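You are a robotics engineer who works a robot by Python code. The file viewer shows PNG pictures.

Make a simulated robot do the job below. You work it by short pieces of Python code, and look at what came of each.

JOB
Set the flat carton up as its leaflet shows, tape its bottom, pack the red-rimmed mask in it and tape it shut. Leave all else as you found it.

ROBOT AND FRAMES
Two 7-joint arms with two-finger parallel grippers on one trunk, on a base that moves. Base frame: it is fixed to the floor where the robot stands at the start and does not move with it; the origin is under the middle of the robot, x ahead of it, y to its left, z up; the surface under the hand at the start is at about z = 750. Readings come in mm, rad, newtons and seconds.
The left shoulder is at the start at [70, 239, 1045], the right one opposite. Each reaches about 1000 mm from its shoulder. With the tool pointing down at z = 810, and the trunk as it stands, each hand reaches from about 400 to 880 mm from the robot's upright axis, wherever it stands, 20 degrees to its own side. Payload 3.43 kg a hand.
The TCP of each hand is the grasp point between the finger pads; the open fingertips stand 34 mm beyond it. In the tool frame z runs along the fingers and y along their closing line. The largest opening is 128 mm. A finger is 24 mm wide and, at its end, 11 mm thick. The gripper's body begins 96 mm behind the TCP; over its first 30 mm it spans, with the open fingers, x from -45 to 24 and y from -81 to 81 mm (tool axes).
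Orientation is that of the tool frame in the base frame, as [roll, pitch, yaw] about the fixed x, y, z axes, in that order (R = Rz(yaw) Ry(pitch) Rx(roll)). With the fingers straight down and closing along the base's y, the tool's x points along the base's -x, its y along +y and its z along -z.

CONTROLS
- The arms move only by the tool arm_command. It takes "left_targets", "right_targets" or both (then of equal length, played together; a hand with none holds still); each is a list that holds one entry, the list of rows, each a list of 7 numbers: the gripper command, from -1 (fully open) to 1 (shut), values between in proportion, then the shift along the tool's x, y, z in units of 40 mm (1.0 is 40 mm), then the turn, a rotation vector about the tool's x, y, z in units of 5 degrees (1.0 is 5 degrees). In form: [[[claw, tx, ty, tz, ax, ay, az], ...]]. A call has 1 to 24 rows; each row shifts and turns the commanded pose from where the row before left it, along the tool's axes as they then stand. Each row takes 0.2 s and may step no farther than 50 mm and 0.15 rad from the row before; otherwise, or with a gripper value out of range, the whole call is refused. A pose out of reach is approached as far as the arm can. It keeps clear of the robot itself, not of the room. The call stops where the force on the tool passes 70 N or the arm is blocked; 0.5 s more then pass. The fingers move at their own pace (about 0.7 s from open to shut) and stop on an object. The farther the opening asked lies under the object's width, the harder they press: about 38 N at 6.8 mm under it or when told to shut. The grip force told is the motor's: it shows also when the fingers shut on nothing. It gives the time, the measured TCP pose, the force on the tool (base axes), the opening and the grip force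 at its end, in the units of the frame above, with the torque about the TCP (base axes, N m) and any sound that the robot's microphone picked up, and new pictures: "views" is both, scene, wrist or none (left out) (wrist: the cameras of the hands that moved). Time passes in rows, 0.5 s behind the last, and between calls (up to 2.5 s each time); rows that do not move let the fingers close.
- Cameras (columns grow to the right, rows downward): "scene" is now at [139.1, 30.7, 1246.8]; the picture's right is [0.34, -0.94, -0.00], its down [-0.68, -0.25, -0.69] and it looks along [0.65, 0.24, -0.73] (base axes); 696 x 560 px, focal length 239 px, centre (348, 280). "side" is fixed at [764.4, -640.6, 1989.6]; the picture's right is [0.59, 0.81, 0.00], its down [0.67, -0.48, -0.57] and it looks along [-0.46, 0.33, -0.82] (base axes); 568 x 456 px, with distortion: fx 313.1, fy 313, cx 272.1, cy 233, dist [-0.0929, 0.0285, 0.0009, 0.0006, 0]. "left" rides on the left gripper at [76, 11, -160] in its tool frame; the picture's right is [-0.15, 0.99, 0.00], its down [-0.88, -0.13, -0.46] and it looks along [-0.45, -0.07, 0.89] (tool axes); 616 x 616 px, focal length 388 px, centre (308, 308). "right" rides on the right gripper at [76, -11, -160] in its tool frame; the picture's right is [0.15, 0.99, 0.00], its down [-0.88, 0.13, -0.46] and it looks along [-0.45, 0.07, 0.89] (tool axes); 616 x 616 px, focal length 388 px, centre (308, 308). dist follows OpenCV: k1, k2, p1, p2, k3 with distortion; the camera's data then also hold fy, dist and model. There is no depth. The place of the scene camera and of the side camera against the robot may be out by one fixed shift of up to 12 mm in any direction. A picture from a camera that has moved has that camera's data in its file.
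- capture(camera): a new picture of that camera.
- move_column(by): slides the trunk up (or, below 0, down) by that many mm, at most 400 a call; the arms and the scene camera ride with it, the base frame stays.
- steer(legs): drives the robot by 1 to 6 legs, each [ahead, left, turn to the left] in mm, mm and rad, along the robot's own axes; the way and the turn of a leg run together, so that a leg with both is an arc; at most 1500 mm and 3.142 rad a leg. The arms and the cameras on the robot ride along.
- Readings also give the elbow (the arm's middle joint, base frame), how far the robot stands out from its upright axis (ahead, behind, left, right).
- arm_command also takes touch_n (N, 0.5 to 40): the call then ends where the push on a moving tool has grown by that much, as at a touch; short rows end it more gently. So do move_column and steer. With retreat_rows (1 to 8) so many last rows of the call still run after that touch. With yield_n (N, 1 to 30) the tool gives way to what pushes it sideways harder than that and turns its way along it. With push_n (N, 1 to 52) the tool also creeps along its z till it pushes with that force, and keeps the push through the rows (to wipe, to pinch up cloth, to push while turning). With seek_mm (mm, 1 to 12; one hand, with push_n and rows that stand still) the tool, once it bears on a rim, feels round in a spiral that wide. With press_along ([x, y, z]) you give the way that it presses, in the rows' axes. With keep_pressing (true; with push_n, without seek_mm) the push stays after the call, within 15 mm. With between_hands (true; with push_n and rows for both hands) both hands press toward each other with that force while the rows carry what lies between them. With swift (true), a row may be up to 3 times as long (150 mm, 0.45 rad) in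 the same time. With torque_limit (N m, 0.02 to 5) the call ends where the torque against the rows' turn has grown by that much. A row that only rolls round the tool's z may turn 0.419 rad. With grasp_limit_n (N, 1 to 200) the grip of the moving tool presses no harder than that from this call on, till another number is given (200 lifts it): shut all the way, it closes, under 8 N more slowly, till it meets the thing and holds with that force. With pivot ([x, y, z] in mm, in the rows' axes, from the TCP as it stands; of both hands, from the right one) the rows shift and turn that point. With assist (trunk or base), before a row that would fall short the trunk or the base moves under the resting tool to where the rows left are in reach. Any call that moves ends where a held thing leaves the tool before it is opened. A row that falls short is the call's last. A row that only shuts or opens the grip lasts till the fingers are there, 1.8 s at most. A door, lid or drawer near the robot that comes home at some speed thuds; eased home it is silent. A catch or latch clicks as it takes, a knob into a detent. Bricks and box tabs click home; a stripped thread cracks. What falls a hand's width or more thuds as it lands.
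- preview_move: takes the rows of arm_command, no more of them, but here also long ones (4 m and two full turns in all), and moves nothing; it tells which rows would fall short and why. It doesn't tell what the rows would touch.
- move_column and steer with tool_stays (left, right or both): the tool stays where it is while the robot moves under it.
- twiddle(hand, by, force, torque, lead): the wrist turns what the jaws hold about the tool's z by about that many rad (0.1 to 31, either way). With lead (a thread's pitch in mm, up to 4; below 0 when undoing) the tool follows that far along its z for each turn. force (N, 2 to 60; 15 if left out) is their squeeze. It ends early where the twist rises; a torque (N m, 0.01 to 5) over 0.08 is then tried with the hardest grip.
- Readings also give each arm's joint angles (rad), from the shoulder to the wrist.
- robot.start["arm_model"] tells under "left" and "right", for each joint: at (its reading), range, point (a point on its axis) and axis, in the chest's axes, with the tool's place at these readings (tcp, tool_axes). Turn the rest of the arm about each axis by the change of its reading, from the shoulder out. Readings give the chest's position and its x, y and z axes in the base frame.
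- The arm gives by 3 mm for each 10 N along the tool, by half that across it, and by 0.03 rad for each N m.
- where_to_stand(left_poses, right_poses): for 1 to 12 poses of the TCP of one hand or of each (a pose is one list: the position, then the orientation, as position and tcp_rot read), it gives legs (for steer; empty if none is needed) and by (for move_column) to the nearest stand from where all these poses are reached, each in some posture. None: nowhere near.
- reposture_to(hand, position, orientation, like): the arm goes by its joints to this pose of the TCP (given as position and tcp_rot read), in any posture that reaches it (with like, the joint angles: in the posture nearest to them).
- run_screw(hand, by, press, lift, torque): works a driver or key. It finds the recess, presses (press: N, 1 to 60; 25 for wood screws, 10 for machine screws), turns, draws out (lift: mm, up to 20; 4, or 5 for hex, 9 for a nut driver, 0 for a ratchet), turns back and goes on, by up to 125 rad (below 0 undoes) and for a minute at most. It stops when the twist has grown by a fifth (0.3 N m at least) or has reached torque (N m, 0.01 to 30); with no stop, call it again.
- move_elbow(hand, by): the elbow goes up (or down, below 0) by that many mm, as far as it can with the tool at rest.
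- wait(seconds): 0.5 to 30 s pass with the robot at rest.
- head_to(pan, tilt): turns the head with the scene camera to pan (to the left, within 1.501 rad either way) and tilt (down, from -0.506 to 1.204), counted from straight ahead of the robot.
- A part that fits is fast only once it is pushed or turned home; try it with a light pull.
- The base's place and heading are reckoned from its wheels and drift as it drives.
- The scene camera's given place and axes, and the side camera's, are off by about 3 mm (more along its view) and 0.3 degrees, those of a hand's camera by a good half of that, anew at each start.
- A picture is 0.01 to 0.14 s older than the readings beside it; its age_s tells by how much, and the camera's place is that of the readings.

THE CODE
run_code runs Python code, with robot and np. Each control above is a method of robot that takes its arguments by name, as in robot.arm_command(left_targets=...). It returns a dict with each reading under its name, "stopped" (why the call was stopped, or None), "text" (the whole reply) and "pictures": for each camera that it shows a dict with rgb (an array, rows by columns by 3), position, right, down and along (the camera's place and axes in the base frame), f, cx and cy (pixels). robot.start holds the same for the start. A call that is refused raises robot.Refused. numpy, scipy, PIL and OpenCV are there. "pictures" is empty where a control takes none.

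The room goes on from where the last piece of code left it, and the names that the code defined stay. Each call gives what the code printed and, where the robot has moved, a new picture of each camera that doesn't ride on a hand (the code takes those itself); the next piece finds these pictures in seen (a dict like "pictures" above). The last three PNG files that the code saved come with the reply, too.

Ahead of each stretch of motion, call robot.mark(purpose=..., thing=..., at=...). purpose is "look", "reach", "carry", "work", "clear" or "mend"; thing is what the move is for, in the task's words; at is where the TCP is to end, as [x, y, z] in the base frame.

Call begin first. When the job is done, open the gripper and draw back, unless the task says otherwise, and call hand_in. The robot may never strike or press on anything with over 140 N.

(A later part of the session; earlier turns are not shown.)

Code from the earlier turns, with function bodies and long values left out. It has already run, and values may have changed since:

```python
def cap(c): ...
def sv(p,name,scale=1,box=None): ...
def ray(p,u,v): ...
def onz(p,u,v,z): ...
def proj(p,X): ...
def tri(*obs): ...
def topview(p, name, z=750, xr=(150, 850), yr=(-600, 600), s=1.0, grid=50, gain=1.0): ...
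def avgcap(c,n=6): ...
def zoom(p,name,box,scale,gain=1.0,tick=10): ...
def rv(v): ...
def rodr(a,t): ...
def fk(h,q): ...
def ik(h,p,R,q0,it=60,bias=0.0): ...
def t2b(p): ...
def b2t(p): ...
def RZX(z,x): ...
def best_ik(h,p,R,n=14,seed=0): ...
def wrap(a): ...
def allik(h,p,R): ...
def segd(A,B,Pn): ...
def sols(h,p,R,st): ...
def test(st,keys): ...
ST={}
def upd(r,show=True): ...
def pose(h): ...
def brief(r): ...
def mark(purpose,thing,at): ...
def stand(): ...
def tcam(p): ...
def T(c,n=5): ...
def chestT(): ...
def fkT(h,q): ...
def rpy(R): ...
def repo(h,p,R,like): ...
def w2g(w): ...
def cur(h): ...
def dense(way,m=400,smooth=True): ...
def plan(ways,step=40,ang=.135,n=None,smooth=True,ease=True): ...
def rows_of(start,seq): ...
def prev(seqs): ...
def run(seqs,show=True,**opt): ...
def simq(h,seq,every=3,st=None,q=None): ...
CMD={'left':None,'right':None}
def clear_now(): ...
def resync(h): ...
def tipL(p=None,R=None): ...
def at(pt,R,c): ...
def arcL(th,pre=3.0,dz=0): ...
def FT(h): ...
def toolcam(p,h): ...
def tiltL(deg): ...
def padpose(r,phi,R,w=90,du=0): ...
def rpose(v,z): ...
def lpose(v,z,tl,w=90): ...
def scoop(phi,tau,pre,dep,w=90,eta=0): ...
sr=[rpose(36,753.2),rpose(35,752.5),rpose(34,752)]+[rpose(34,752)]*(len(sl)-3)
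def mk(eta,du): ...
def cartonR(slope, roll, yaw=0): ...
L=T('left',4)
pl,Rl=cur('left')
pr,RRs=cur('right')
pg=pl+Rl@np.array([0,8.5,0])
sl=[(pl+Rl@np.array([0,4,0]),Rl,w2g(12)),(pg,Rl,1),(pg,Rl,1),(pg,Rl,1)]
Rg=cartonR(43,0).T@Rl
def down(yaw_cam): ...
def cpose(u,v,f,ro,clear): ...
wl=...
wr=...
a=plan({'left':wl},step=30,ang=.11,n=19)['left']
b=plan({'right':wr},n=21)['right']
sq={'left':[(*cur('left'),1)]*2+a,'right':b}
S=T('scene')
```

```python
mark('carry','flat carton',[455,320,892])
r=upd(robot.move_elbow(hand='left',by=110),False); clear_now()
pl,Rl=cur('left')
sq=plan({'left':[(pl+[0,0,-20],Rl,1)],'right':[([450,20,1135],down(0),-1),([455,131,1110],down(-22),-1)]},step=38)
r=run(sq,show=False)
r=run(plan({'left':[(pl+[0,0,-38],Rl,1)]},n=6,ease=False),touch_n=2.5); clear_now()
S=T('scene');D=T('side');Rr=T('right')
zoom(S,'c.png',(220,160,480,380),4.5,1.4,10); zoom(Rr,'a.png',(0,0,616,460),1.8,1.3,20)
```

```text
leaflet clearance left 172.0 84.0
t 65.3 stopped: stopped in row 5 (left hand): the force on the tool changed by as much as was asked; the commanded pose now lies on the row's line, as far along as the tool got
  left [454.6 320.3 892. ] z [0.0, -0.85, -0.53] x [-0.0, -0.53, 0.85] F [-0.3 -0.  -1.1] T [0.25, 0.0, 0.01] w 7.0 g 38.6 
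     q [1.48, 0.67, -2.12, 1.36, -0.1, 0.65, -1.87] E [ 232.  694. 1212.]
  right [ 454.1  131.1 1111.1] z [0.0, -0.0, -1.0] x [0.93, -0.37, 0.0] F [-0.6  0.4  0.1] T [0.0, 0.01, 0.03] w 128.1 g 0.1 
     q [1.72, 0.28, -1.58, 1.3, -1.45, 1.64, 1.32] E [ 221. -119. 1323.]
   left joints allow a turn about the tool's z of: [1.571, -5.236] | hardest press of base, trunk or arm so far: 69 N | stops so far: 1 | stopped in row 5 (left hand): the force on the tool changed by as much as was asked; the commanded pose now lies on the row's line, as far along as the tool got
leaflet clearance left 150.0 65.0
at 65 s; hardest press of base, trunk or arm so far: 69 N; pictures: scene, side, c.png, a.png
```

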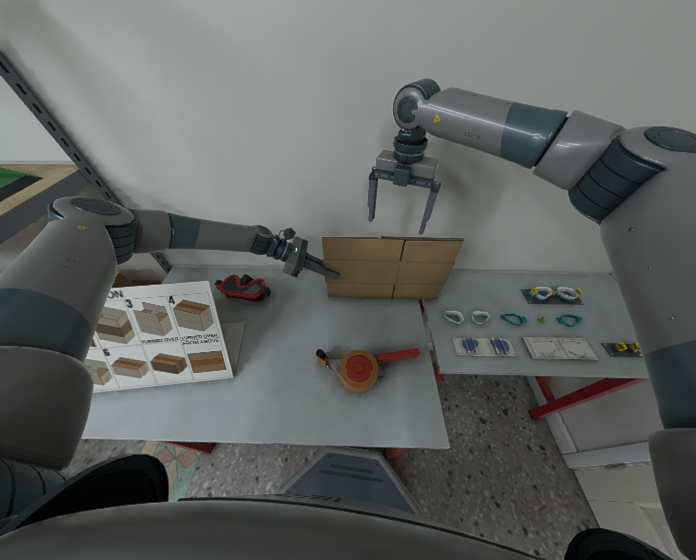

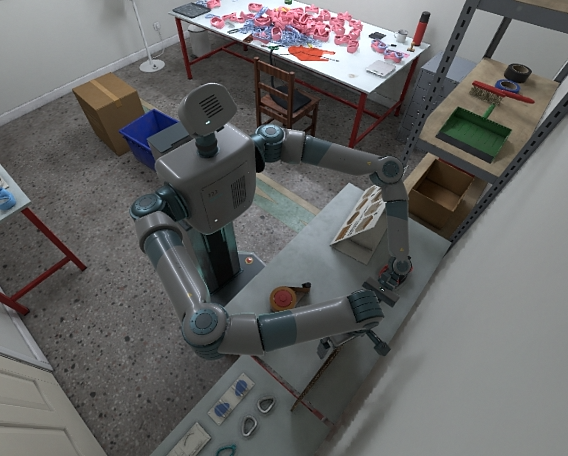

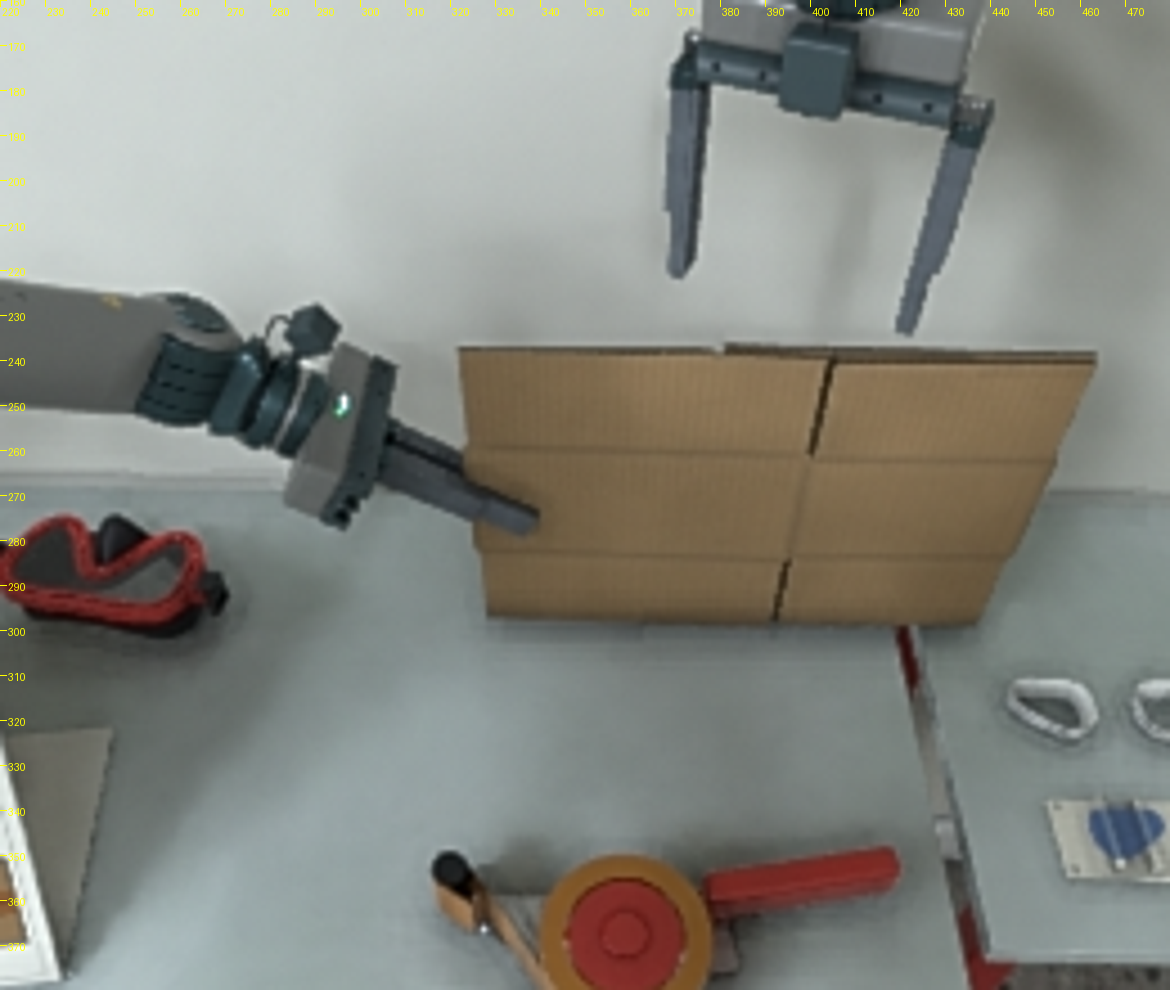

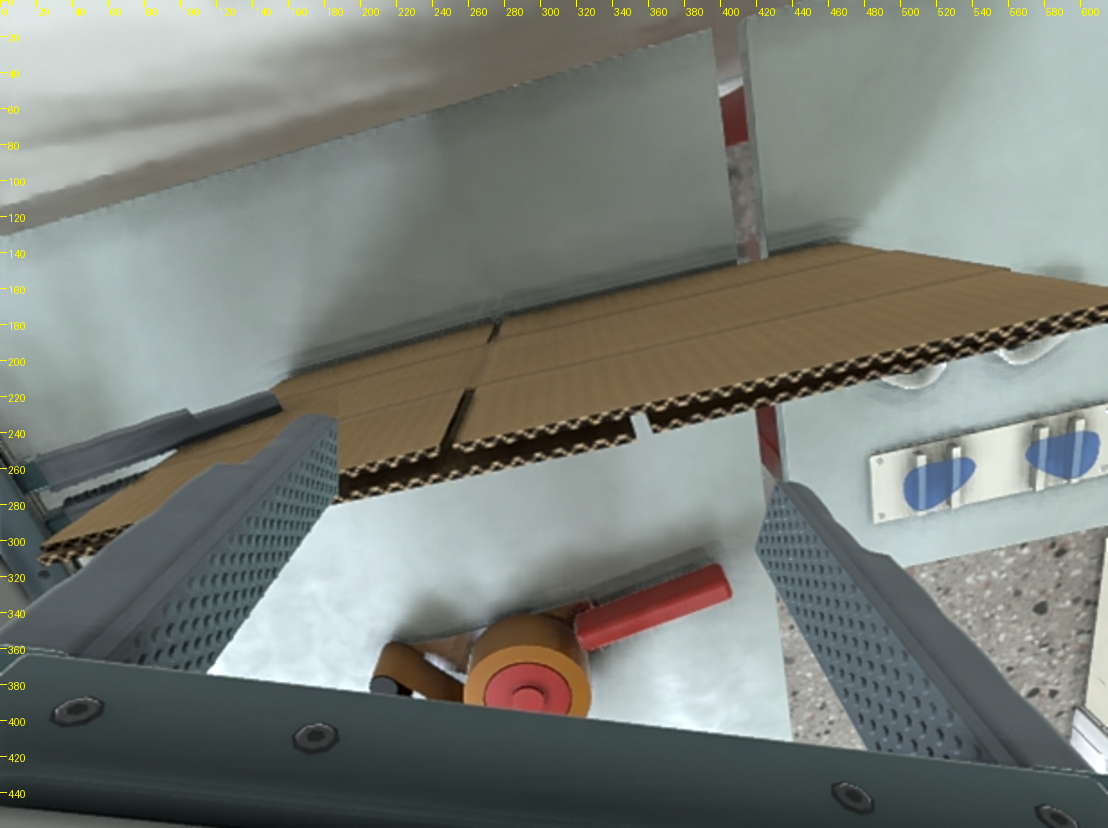

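```python
zoom(Rr,'a.png',(180,190,480,300),4,1.5,10)
print('B',tri((Rr,250,249),(S,381,236.3)),onz(Rr,247,250,1032))
print('D',tri((Rr,352.5,242),(S,403.5,238.5)),onz(Rr,357,241.5,1032))
for uv in((190,263),(300,238.5),(500,193),(610,169),(190,275),(300,251.5),(500,202),(610,176),(24,308)): print(uv,onz(Rr,*uv,1032))
```

```text
B (array([ 457.6,  170.2, 1025. ]), [0.15687243227624936, 0.15687243227622874]) [ 459.4  170.5 1032. ]
D (array([ 447.3,  105.4, 1026.7]), [2.155801660561696, 2.1558016605617127]) [ 448.3  100.7 1032. ]
(190, 263) [ 459.7  209.4 1032. ]
(300, 238.5) [ 458.8  135.5 1032. ]
(500, 193) [ 457.7   11.5 1032. ]
(610, 169) [ 456.6  -51.6 1032. ]
(190, 275) [ 451.8  212.5 1032. ]
(300, 251.5) [ 450.4  137.6 1032. ]
(500, 202) [ 452.3   11.6 1032. ]
(610, 176) [ 452.5  -52.  1032. ]
(24, 308) [ 455.8  333.  1032. ]
at 65 s; hardest press of base, trunk or arm so far: 69 N; pictures: a.png
```

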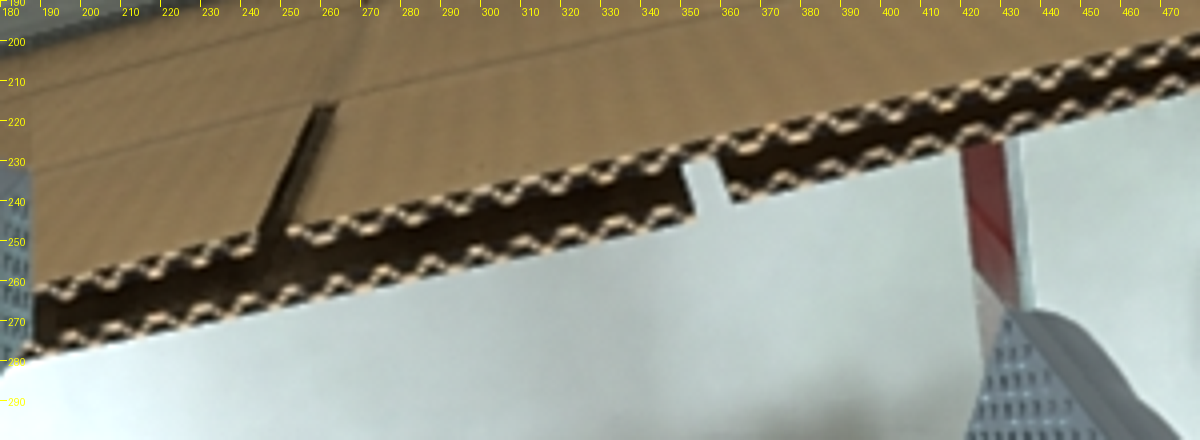

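```python
def drift(h):  # measured minus commanded, in free air
    return pose(h)[0]-CMD[h][0] if CMD[h] is not None else np.zeros(3)
resync('right')
c=np.array([454.5,136,1043.])
mark('work','flat carton',c)
seq=[(c+[0,-2,50],down(-22),-1),(c+[0,0,25],down(-22),-1),(c+[0,0,5],down(-22),-1),(c,down(-19),-1)]+[(c,down(a),-1) for a in(-13,-7,-1,5,10,12)]
r=run({'right':seq})
Rr=T('right');zoom(Rr,'a.png',(0,0,616,460),1.8,1.3,20);zoom(T('scene'),'c.png',(280,160,500,330),5,1.4,10)
```

```text
t 67.6 stopped: None
  left [454.7 322.6 892.1] z [0.06, -0.84, -0.53] x [0.0, -0.53, 0.85] F [-5.8 -0.4 -1.8] T [0.63, -0.85, 1.84] w 9.3 g 37.9 
     q [1.47, 0.7, -2.11, 1.42, -0.09, 0.55, -1.88] E [ 227.  705. 1215.]
  right [ 455.7  134.5 1049.2] z [0.01, 0.03, -1.0] x [0.99, 0.11, 0.01] F [ 5.3 -0.2 11.7] T [0.77, 0.13, -3.05] w 128.1 g 0.3 
     q [1.62, 0.29, -1.59, 1.32, -1.52, 1.56, 0.82] E [ 225. -125. 1283.]
   right joints allow a turn about the tool's z of: [2.269, -3.665] | hardest press of base, trunk or arm so far: 69 N | stops so far: 1
   err right [ 1.2 -1.5  6.2] [0.028, -0.005, -0.098]
at 68 s; hardest press of base, trunk or arm so far: 69 N; pictures: scene, side, a.png, c.png
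```

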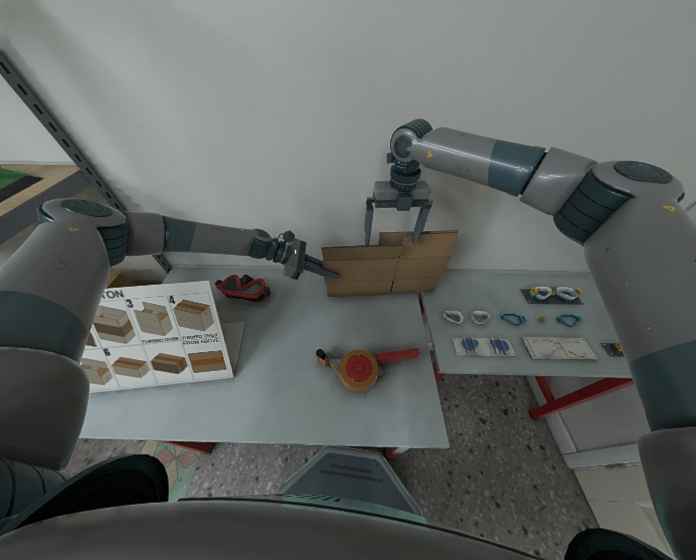

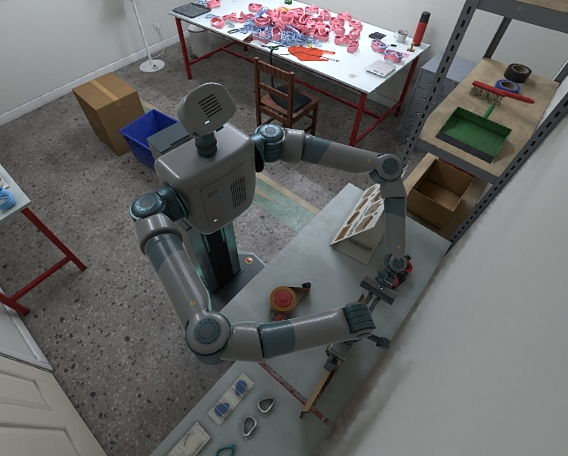

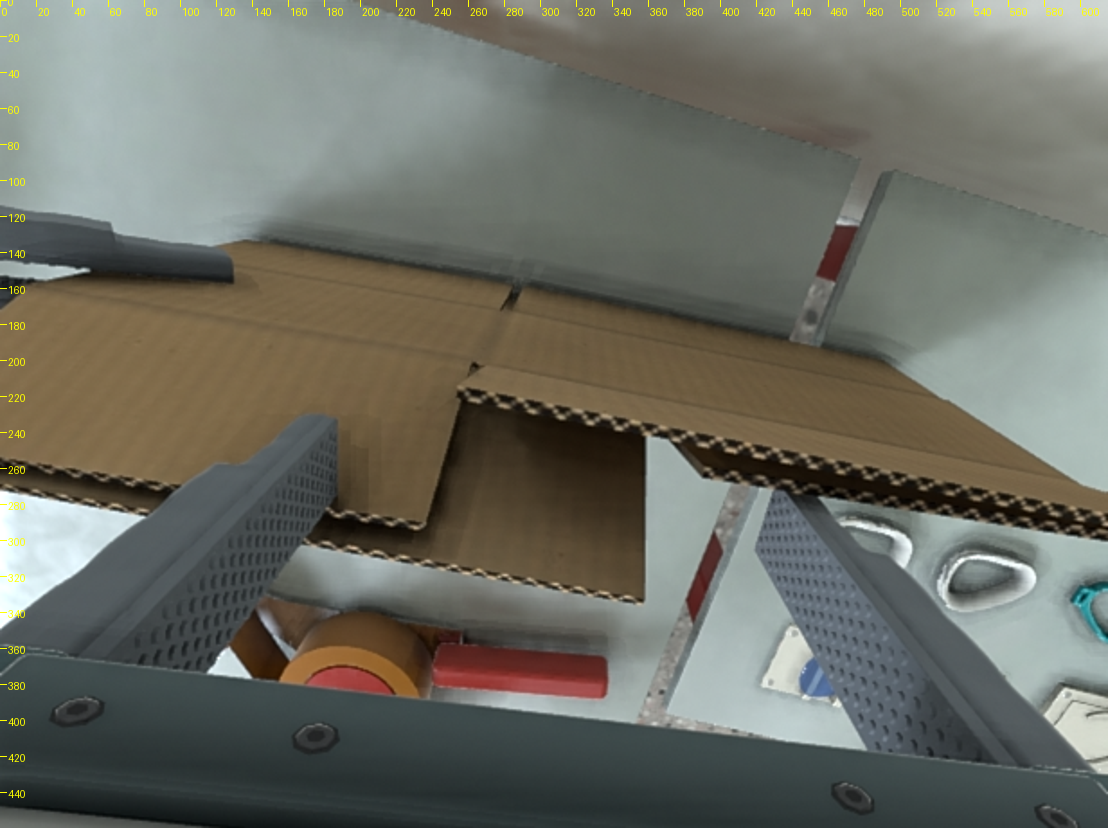

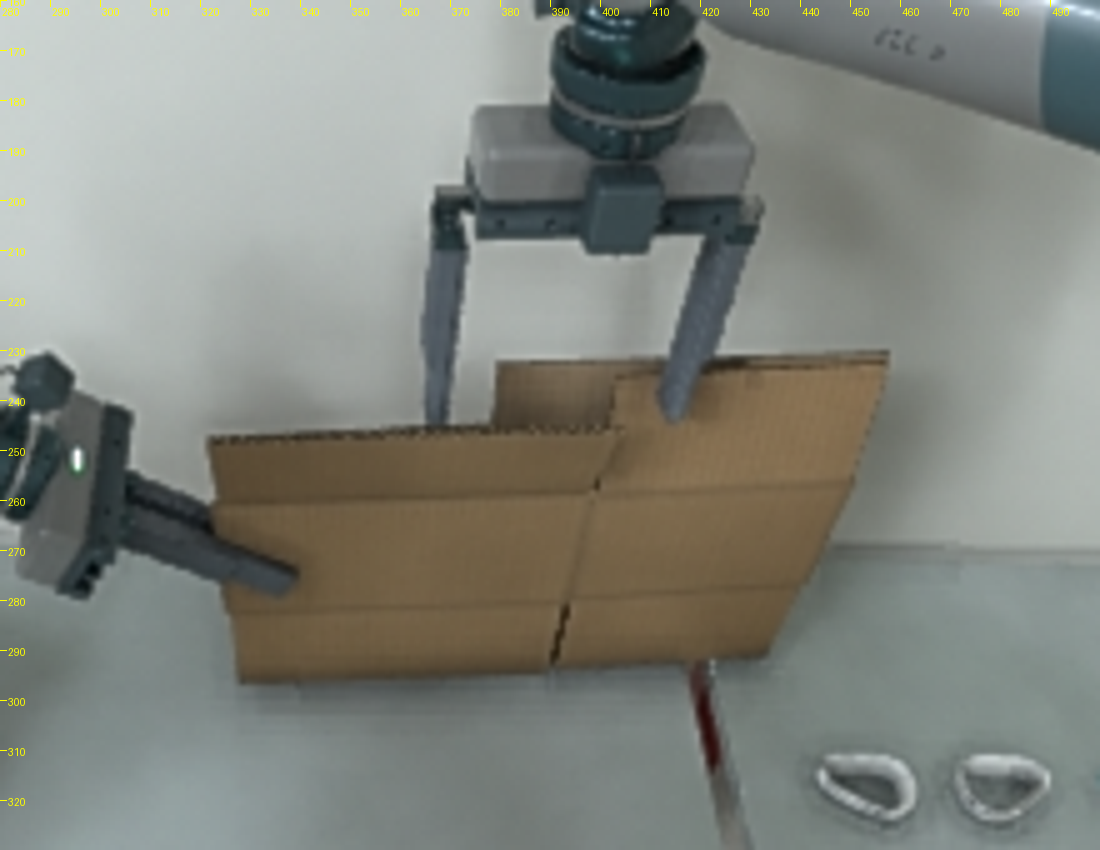

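```python
seq=[(c,down(12),w2g(w)) for w in(100,72,44,16,0,0)]
r=run({'right':seq})
Rr=T('right');zoom(Rr,'a.png',(0,0,616,460),1.8,1.3,20);zoom(T('scene'),'c.png',(280,160,500,330),5,1.4,10)
```

```text
t 70.4 stopped: None
  left [455.  321.9 891.3] z [0.0, -0.85, -0.53] x [0.0, -0.53, 0.85] F [ 1.2 -0.9 -2.4] T [0.28, 0.04, 0.17] w 7.3 g 37.9 
     q [1.47, 0.68, -2.11, 1.36, -0.09, 0.64, -1.87] E [ 232.  697. 1209.]
  right [ 453.5  135.1 1044. ] z [-0.01, 0.0, -1.0] x [0.98, 0.2, -0.0] F [-0.4  0.2  0.1] T [-0.0, 0.07, -0.03] w 0.0 g 29.4 
     q [1.62, 0.28, -1.6, 1.32, -1.52, 1.57, 0.74] E [ 224. -121. 1282.]
   right joints allow a turn about the tool's z of: [2.269, -3.665] | hardest press of base, trunk or arm so far: 69 N | stops so far: 1
   err right [-1.  -0.9  1. ] [0.001, 0.005, -0.005]
at 70 s; hardest press of base, trunk or arm so far: 69 N; pictures: scene, side, a.png, c.png
```

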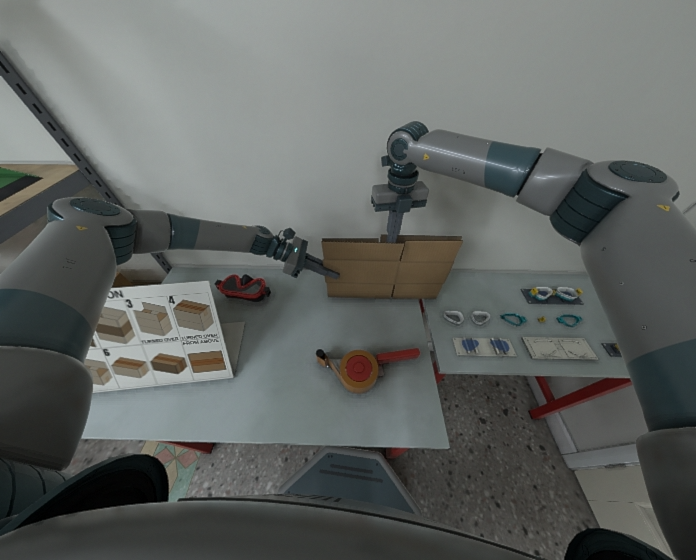

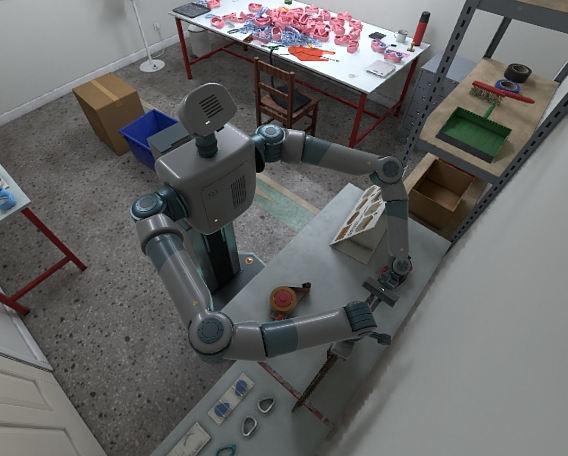

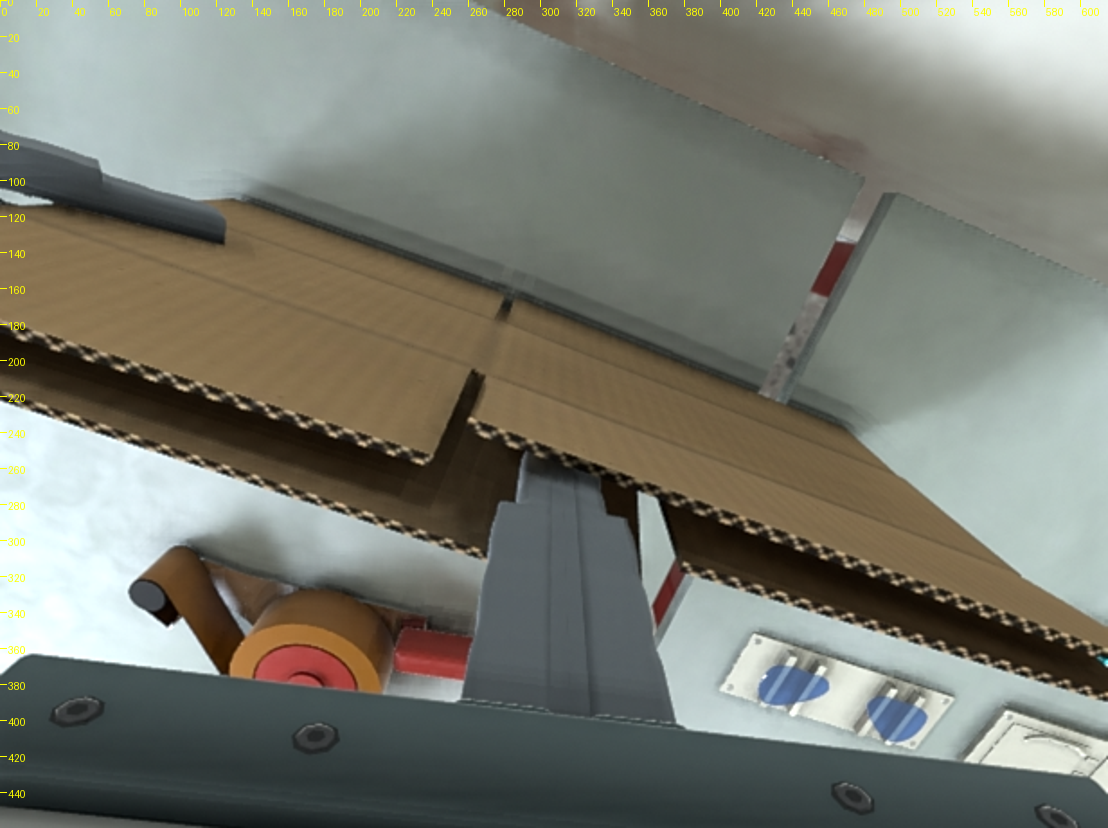

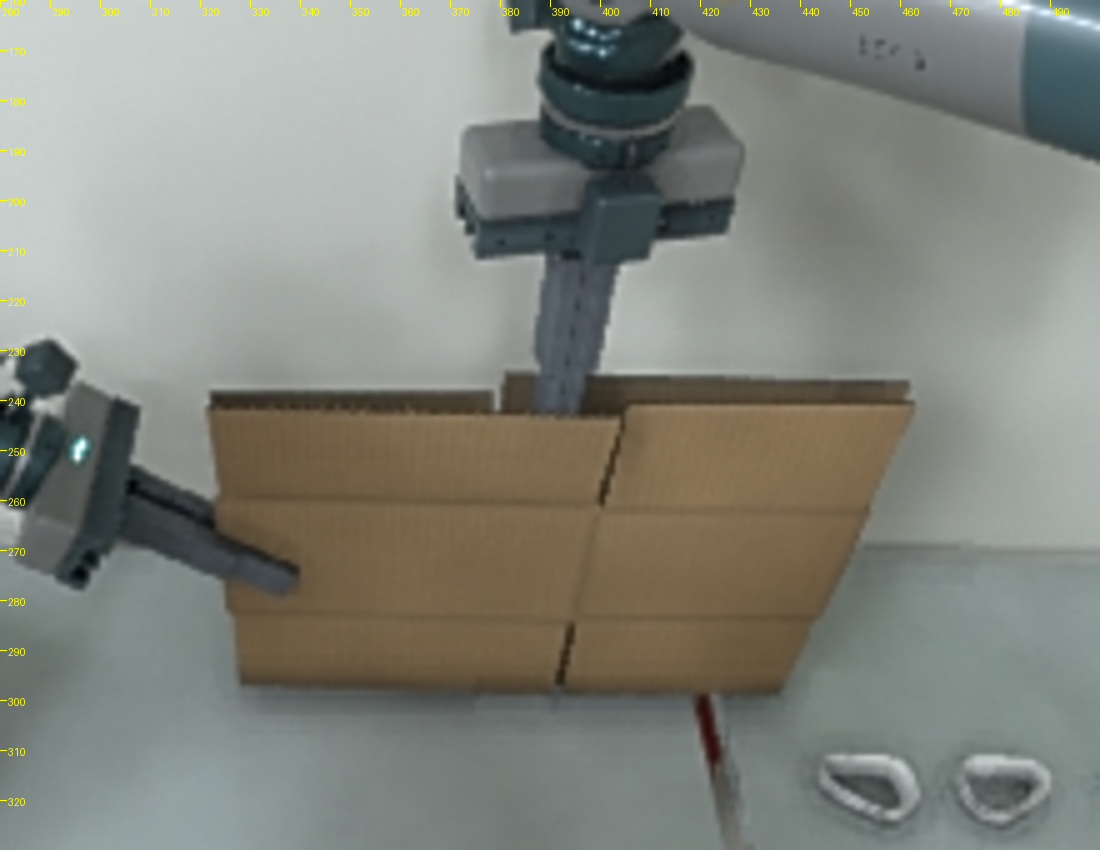

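```python
mark('work','flat carton',[454.5,136,954])
g0=w2g(2)
r=run({'right':[(c+[0,0,-(a-12)/78*12],down(a),g0) for a in np.linspace(12,90,11)[1:]]},show=False)
print(FT('right'),FT('left'))
resync('left'); pl,Rl=cur('left')
n=9
r=run({'right':[(c+[0,0,-12-77*(i+1)/n],down(90),g0) for i in range(n)],'left':[(pl,Rl,w2g(min(22,13+2*i))) for i in range(n)]},touch_n=30)
Rr=T('right');zoom(Rr,'a.png',(0,0,616,460),1.8,1.3,20);zoom(T('scene'),'c.png',(280,160,500,330),5,1.4,10)
```

```text
[-0.4 -0.1  3.6] [-0.2  0.5 -3.1]
t 74.9 stopped: stopped in row 4 (right hand): the force on the tool changed by as much as was asked; the commanded pose now lies on the row's line, as far along as the tool got
  left [455.  321.1 890.1] z [0.0, -0.85, -0.52] x [0.0, -0.52, 0.85] F [-0.3  1.   1.2] T [0.03, -0.04, -0.01] w 19.6 g 0.1 
     q [1.47, 0.67, -2.11, 1.36, -0.09, 0.65, -1.87] E [ 229.  697. 1208.]
  right [ 456.   136.7 1022.2] z [0.02, 0.0, -1.0] x [-0.0, 1.0, 0.0] F [ 0.2 -0.4  5.4] T [0.01, -0.03, 0.01] w 0.0 g 29.8 
     q [1.58, 0.28, -1.59, 1.33, -1.57, 1.54, -0.62] E [ 223. -118. 1268.]
   left joints allow a turn about the tool's z of: [1.571, -5.236] | right joints allow a turn about the tool's z of: [3.665, -2.269] | hardest press of base, trunk or arm so far: 69 N | stops so far: 1 | stopped in row 4 (right hand): the force on the tool changed by as much as was asked; the commanded pose now lies on the row's line, as far along as the tool got
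at 75 s; hardest press of base, trunk or arm so far: 69 N; pictures: scene, side, a.png, c.png
```

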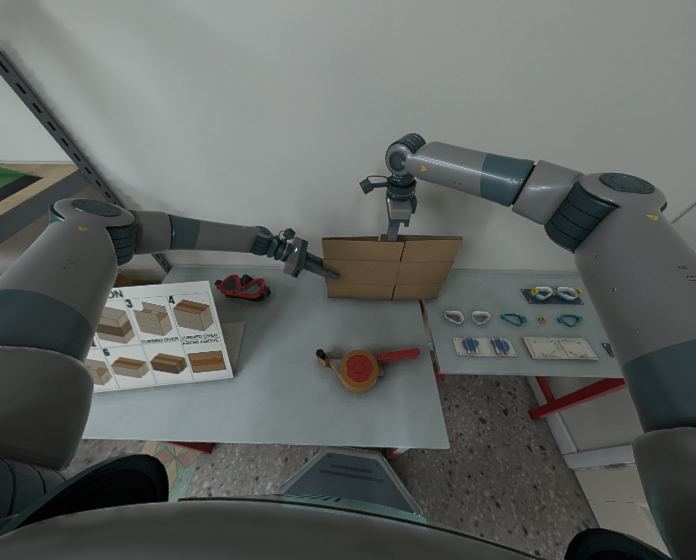

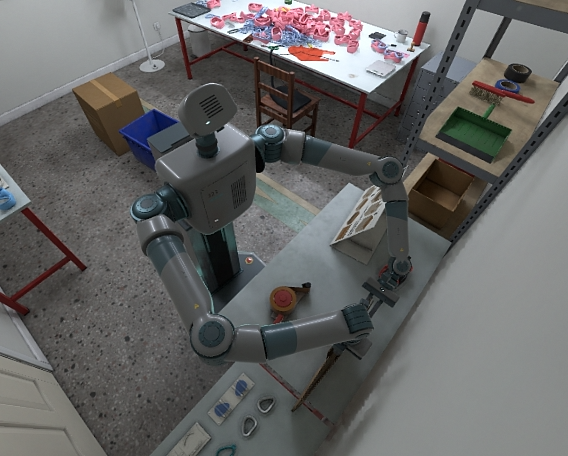

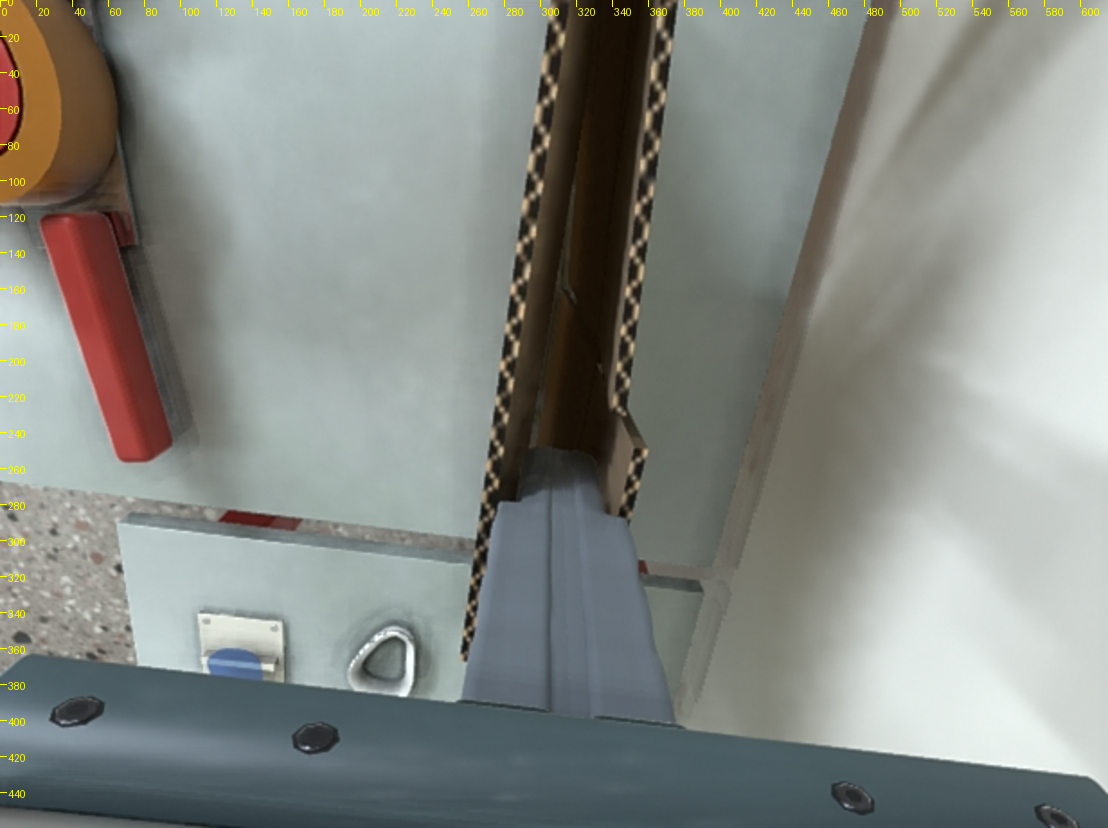

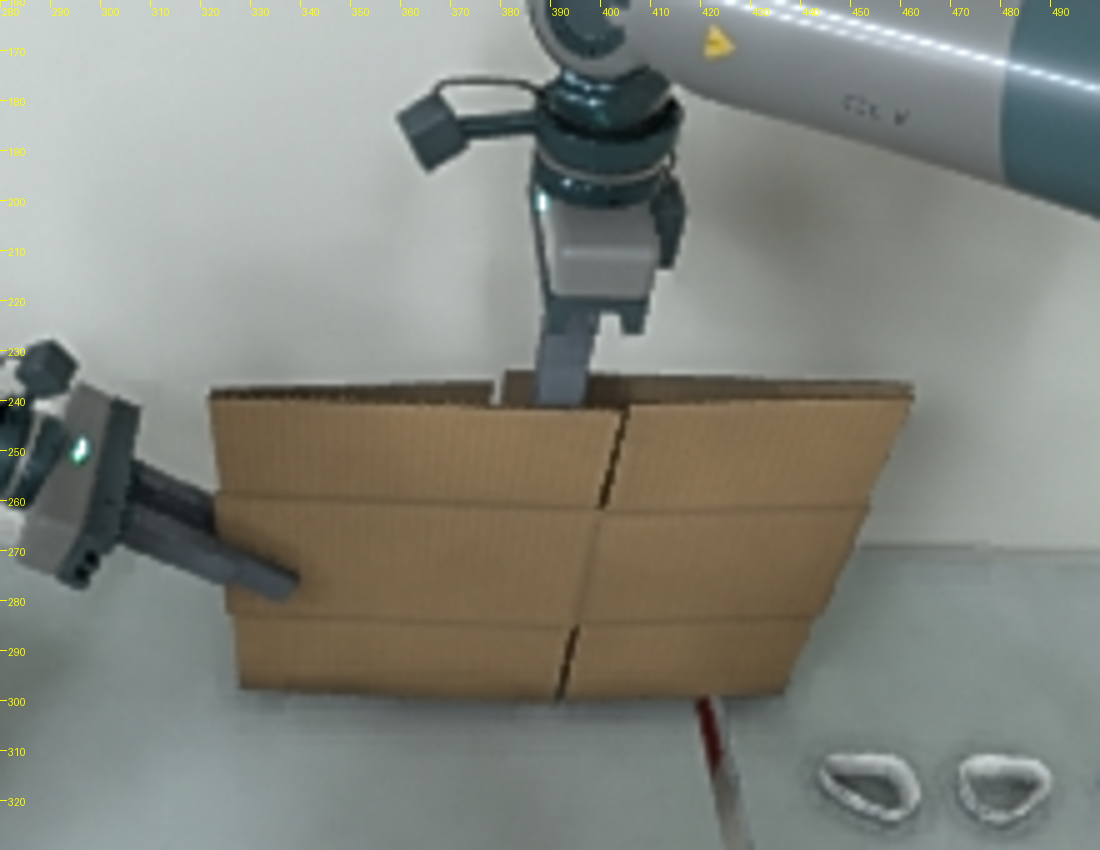

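```python
resync('left');resync('right'); pl,Rl=cur('left'); pr,_=cur('right')
c=np.array([454.5,136,1024.])
mark('work','flat carton',c)
ws=[2,10,22,36,50,64,76,80]
sl=[(pl-Rl[:,2]*d,Rl,w2g(w)) for d,w in zip((8,28,55,80,100,115,125,130),(30,40,50,50,40,30,20,10))]
r=run({'right':[(c,down(90),w2g(w)) for w in ws],'left':sl}); clear_now()
Rr=T('right');zoom(Rr,'a.png',(0,0,616,460),1.8,1.3,20);zoom(T('scene'),'c.png',(280,160,500,330),5,1.4,10)
```

```text
t 77.5 stopped: None
  left [453.9 432.2 960.4] z [0.01, -0.85, -0.52] x [0.0, -0.52, 0.85] F [-0.3  0.7  0.1] T [-0.01, 0.0, -0.02] w 10.1 g 0.1 
     q [1.61, 0.87, -2.15, 1.4, -0.14, 0.83, -1.84] E [ 187.  766. 1255.]
  right [ 451.1  137.  1022. ] z [-0.02, 0.0, -1.0] x [-0.0, 1.0, 0.0] F [-0.7 -0.5  4.6] T [0.01, 0.03, -0.02] w 79.2 g 0.0 
     q [1.58, 0.27, -1.59, 1.31, -1.55, 1.57, -0.64] E [ 226. -115. 1264.]
   left joints allow a turn about the tool's z of: [1.571, -5.061] | right joints allow a turn about the tool's z of: [3.665, -2.269] | hardest press of base, trunk or arm so far: 69 N | stops so far: 1
   err right [-3.4  1.  -2. ] [0.001, 0.02, 0.002]
   err left [-0.5  0.2  2.5] [-0.001, -0.0, 0.002]
leaflet clearance left 203.0 101.0
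at 78 s; hardest press of base, trunk or arm so far: 69 N; pictures: scene, side, a.png, c.png
```

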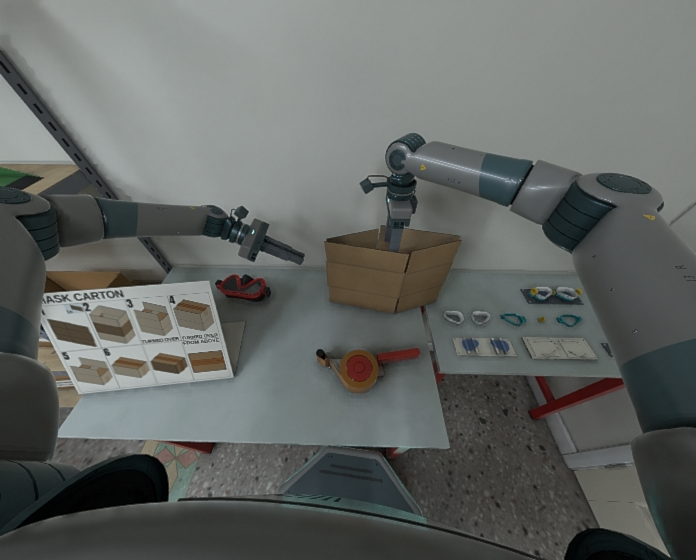

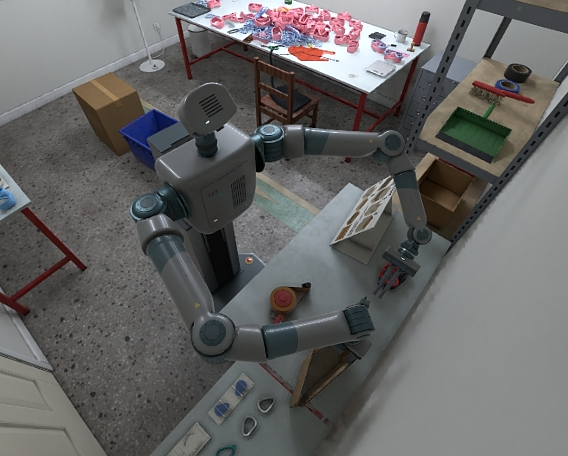

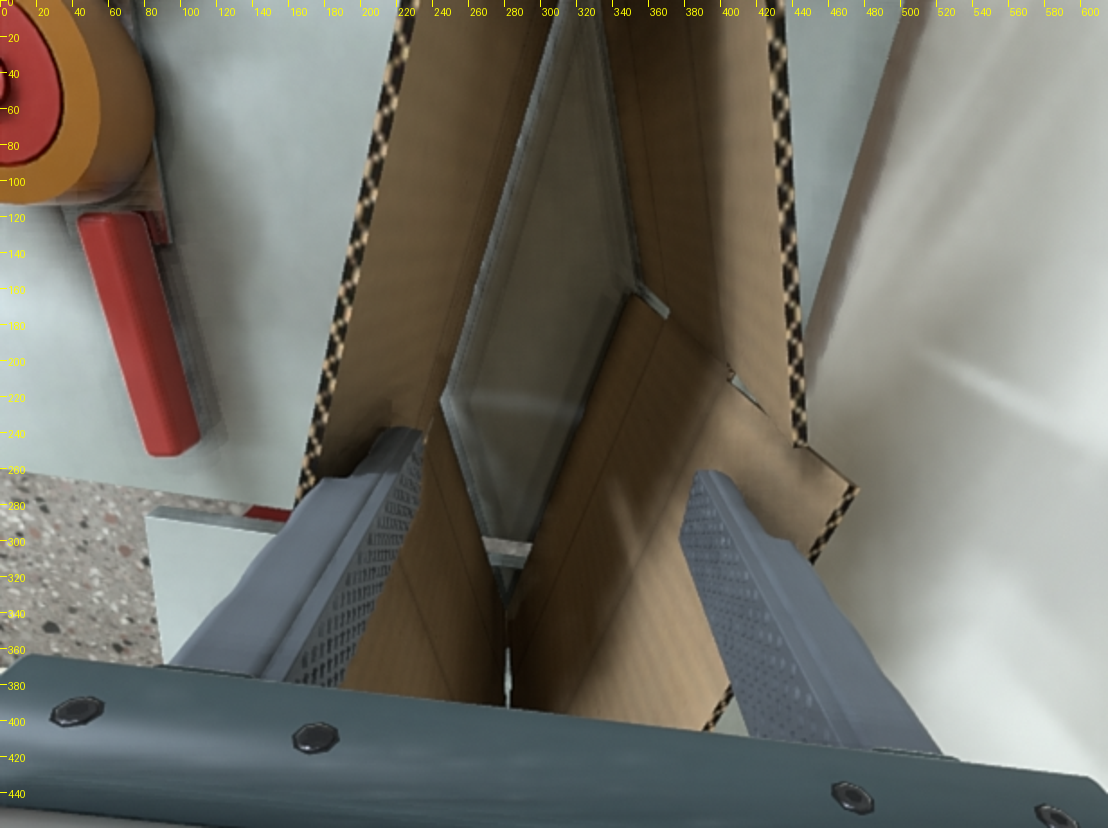

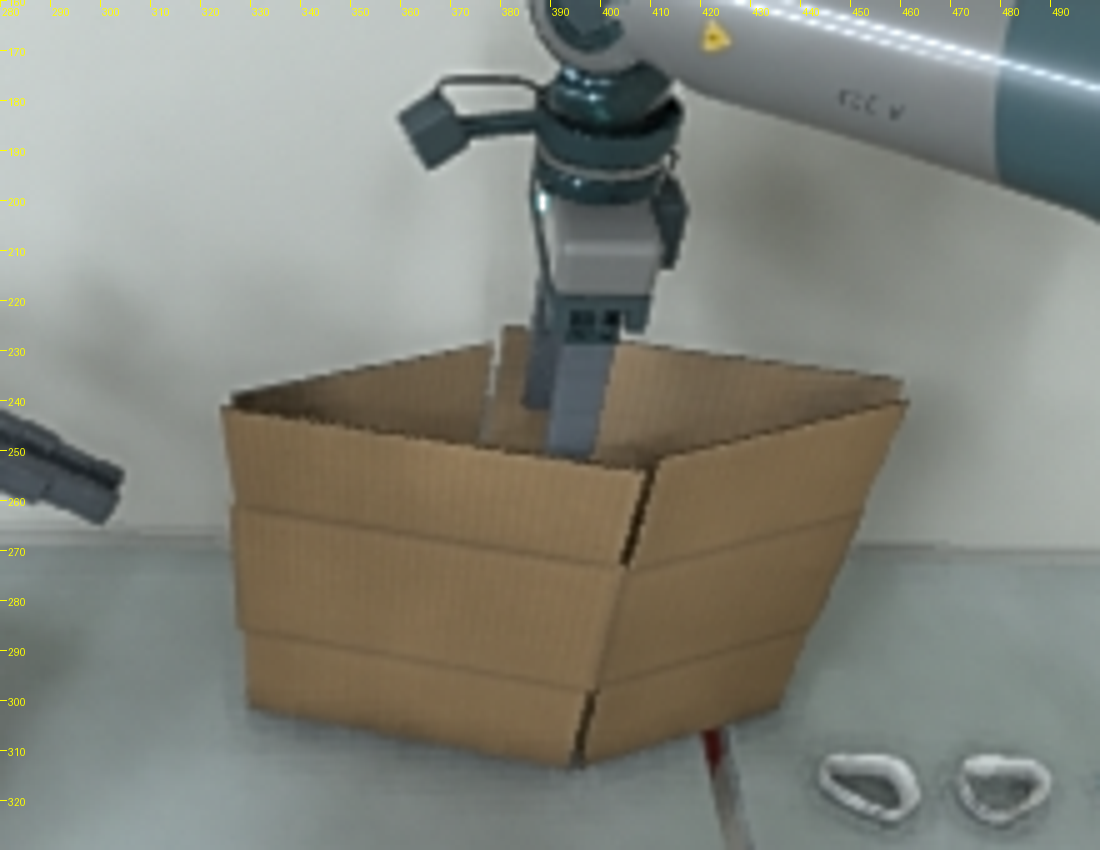

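```python
r=run({'right':[(c+[0,0,2],down(90),w2g(w)) for w in(96,112,128,128)]},show=False)
print(FT('right'),ST['right_gripper_width'],ST['right_finger_force'])
S=T('scene');zoom(S,'b.png',(280,160,500,330),5,1.4,10)
r=run({'right':[(c+[0,0,3],down(90),w2g(w)) for w in(110,90,70,50,50)]})
Rr=T('right');zoom(Rr,'a.png',(0,0,616,460),1.8,1.3,20);S2=T('scene');zoom(S2,'c.png',(280,160,500,330),5,1.4,10)
```

```text
[ 0.2  1.4 -0.3] 127.5 0.0
t 81.1 stopped: None
  left [454.5 430.3 959.7] z [0.01, -0.85, -0.52] x [0.0, -0.52, 0.85] F [-0.2  0.  -1.2] T [0.02, -0.01, 0.0] w 10.1 g 0.0 
     q [1.61, 0.87, -2.15, 1.4, -0.14, 0.83, -1.83] E [ 187.  766. 1255.]
  right [ 452.3  135.5 1024.1] z [-0.01, -0.0, -1.0] x [0.0, 1.0, -0.0] F [-0.4  0.3  0. ] T [0.01, -0.02, 0.02] w 49.9 g 0.0 
     q [1.58, 0.28, -1.59, 1.31, -1.55, 1.57, -0.62] E [ 224. -115. 1266.]
   right joints allow a turn about the tool's z of: [3.665, -2.269] | hardest press of base, trunk or arm so far: 69 N | stops so far: 1
   err right [-2.2 -0.5 -2.9] [-0.005, 0.015, -0.005]
at 81 s; hardest press of base, trunk or arm so far: 69 N; pictures: scene, side, b.png, a.png, c.png
```

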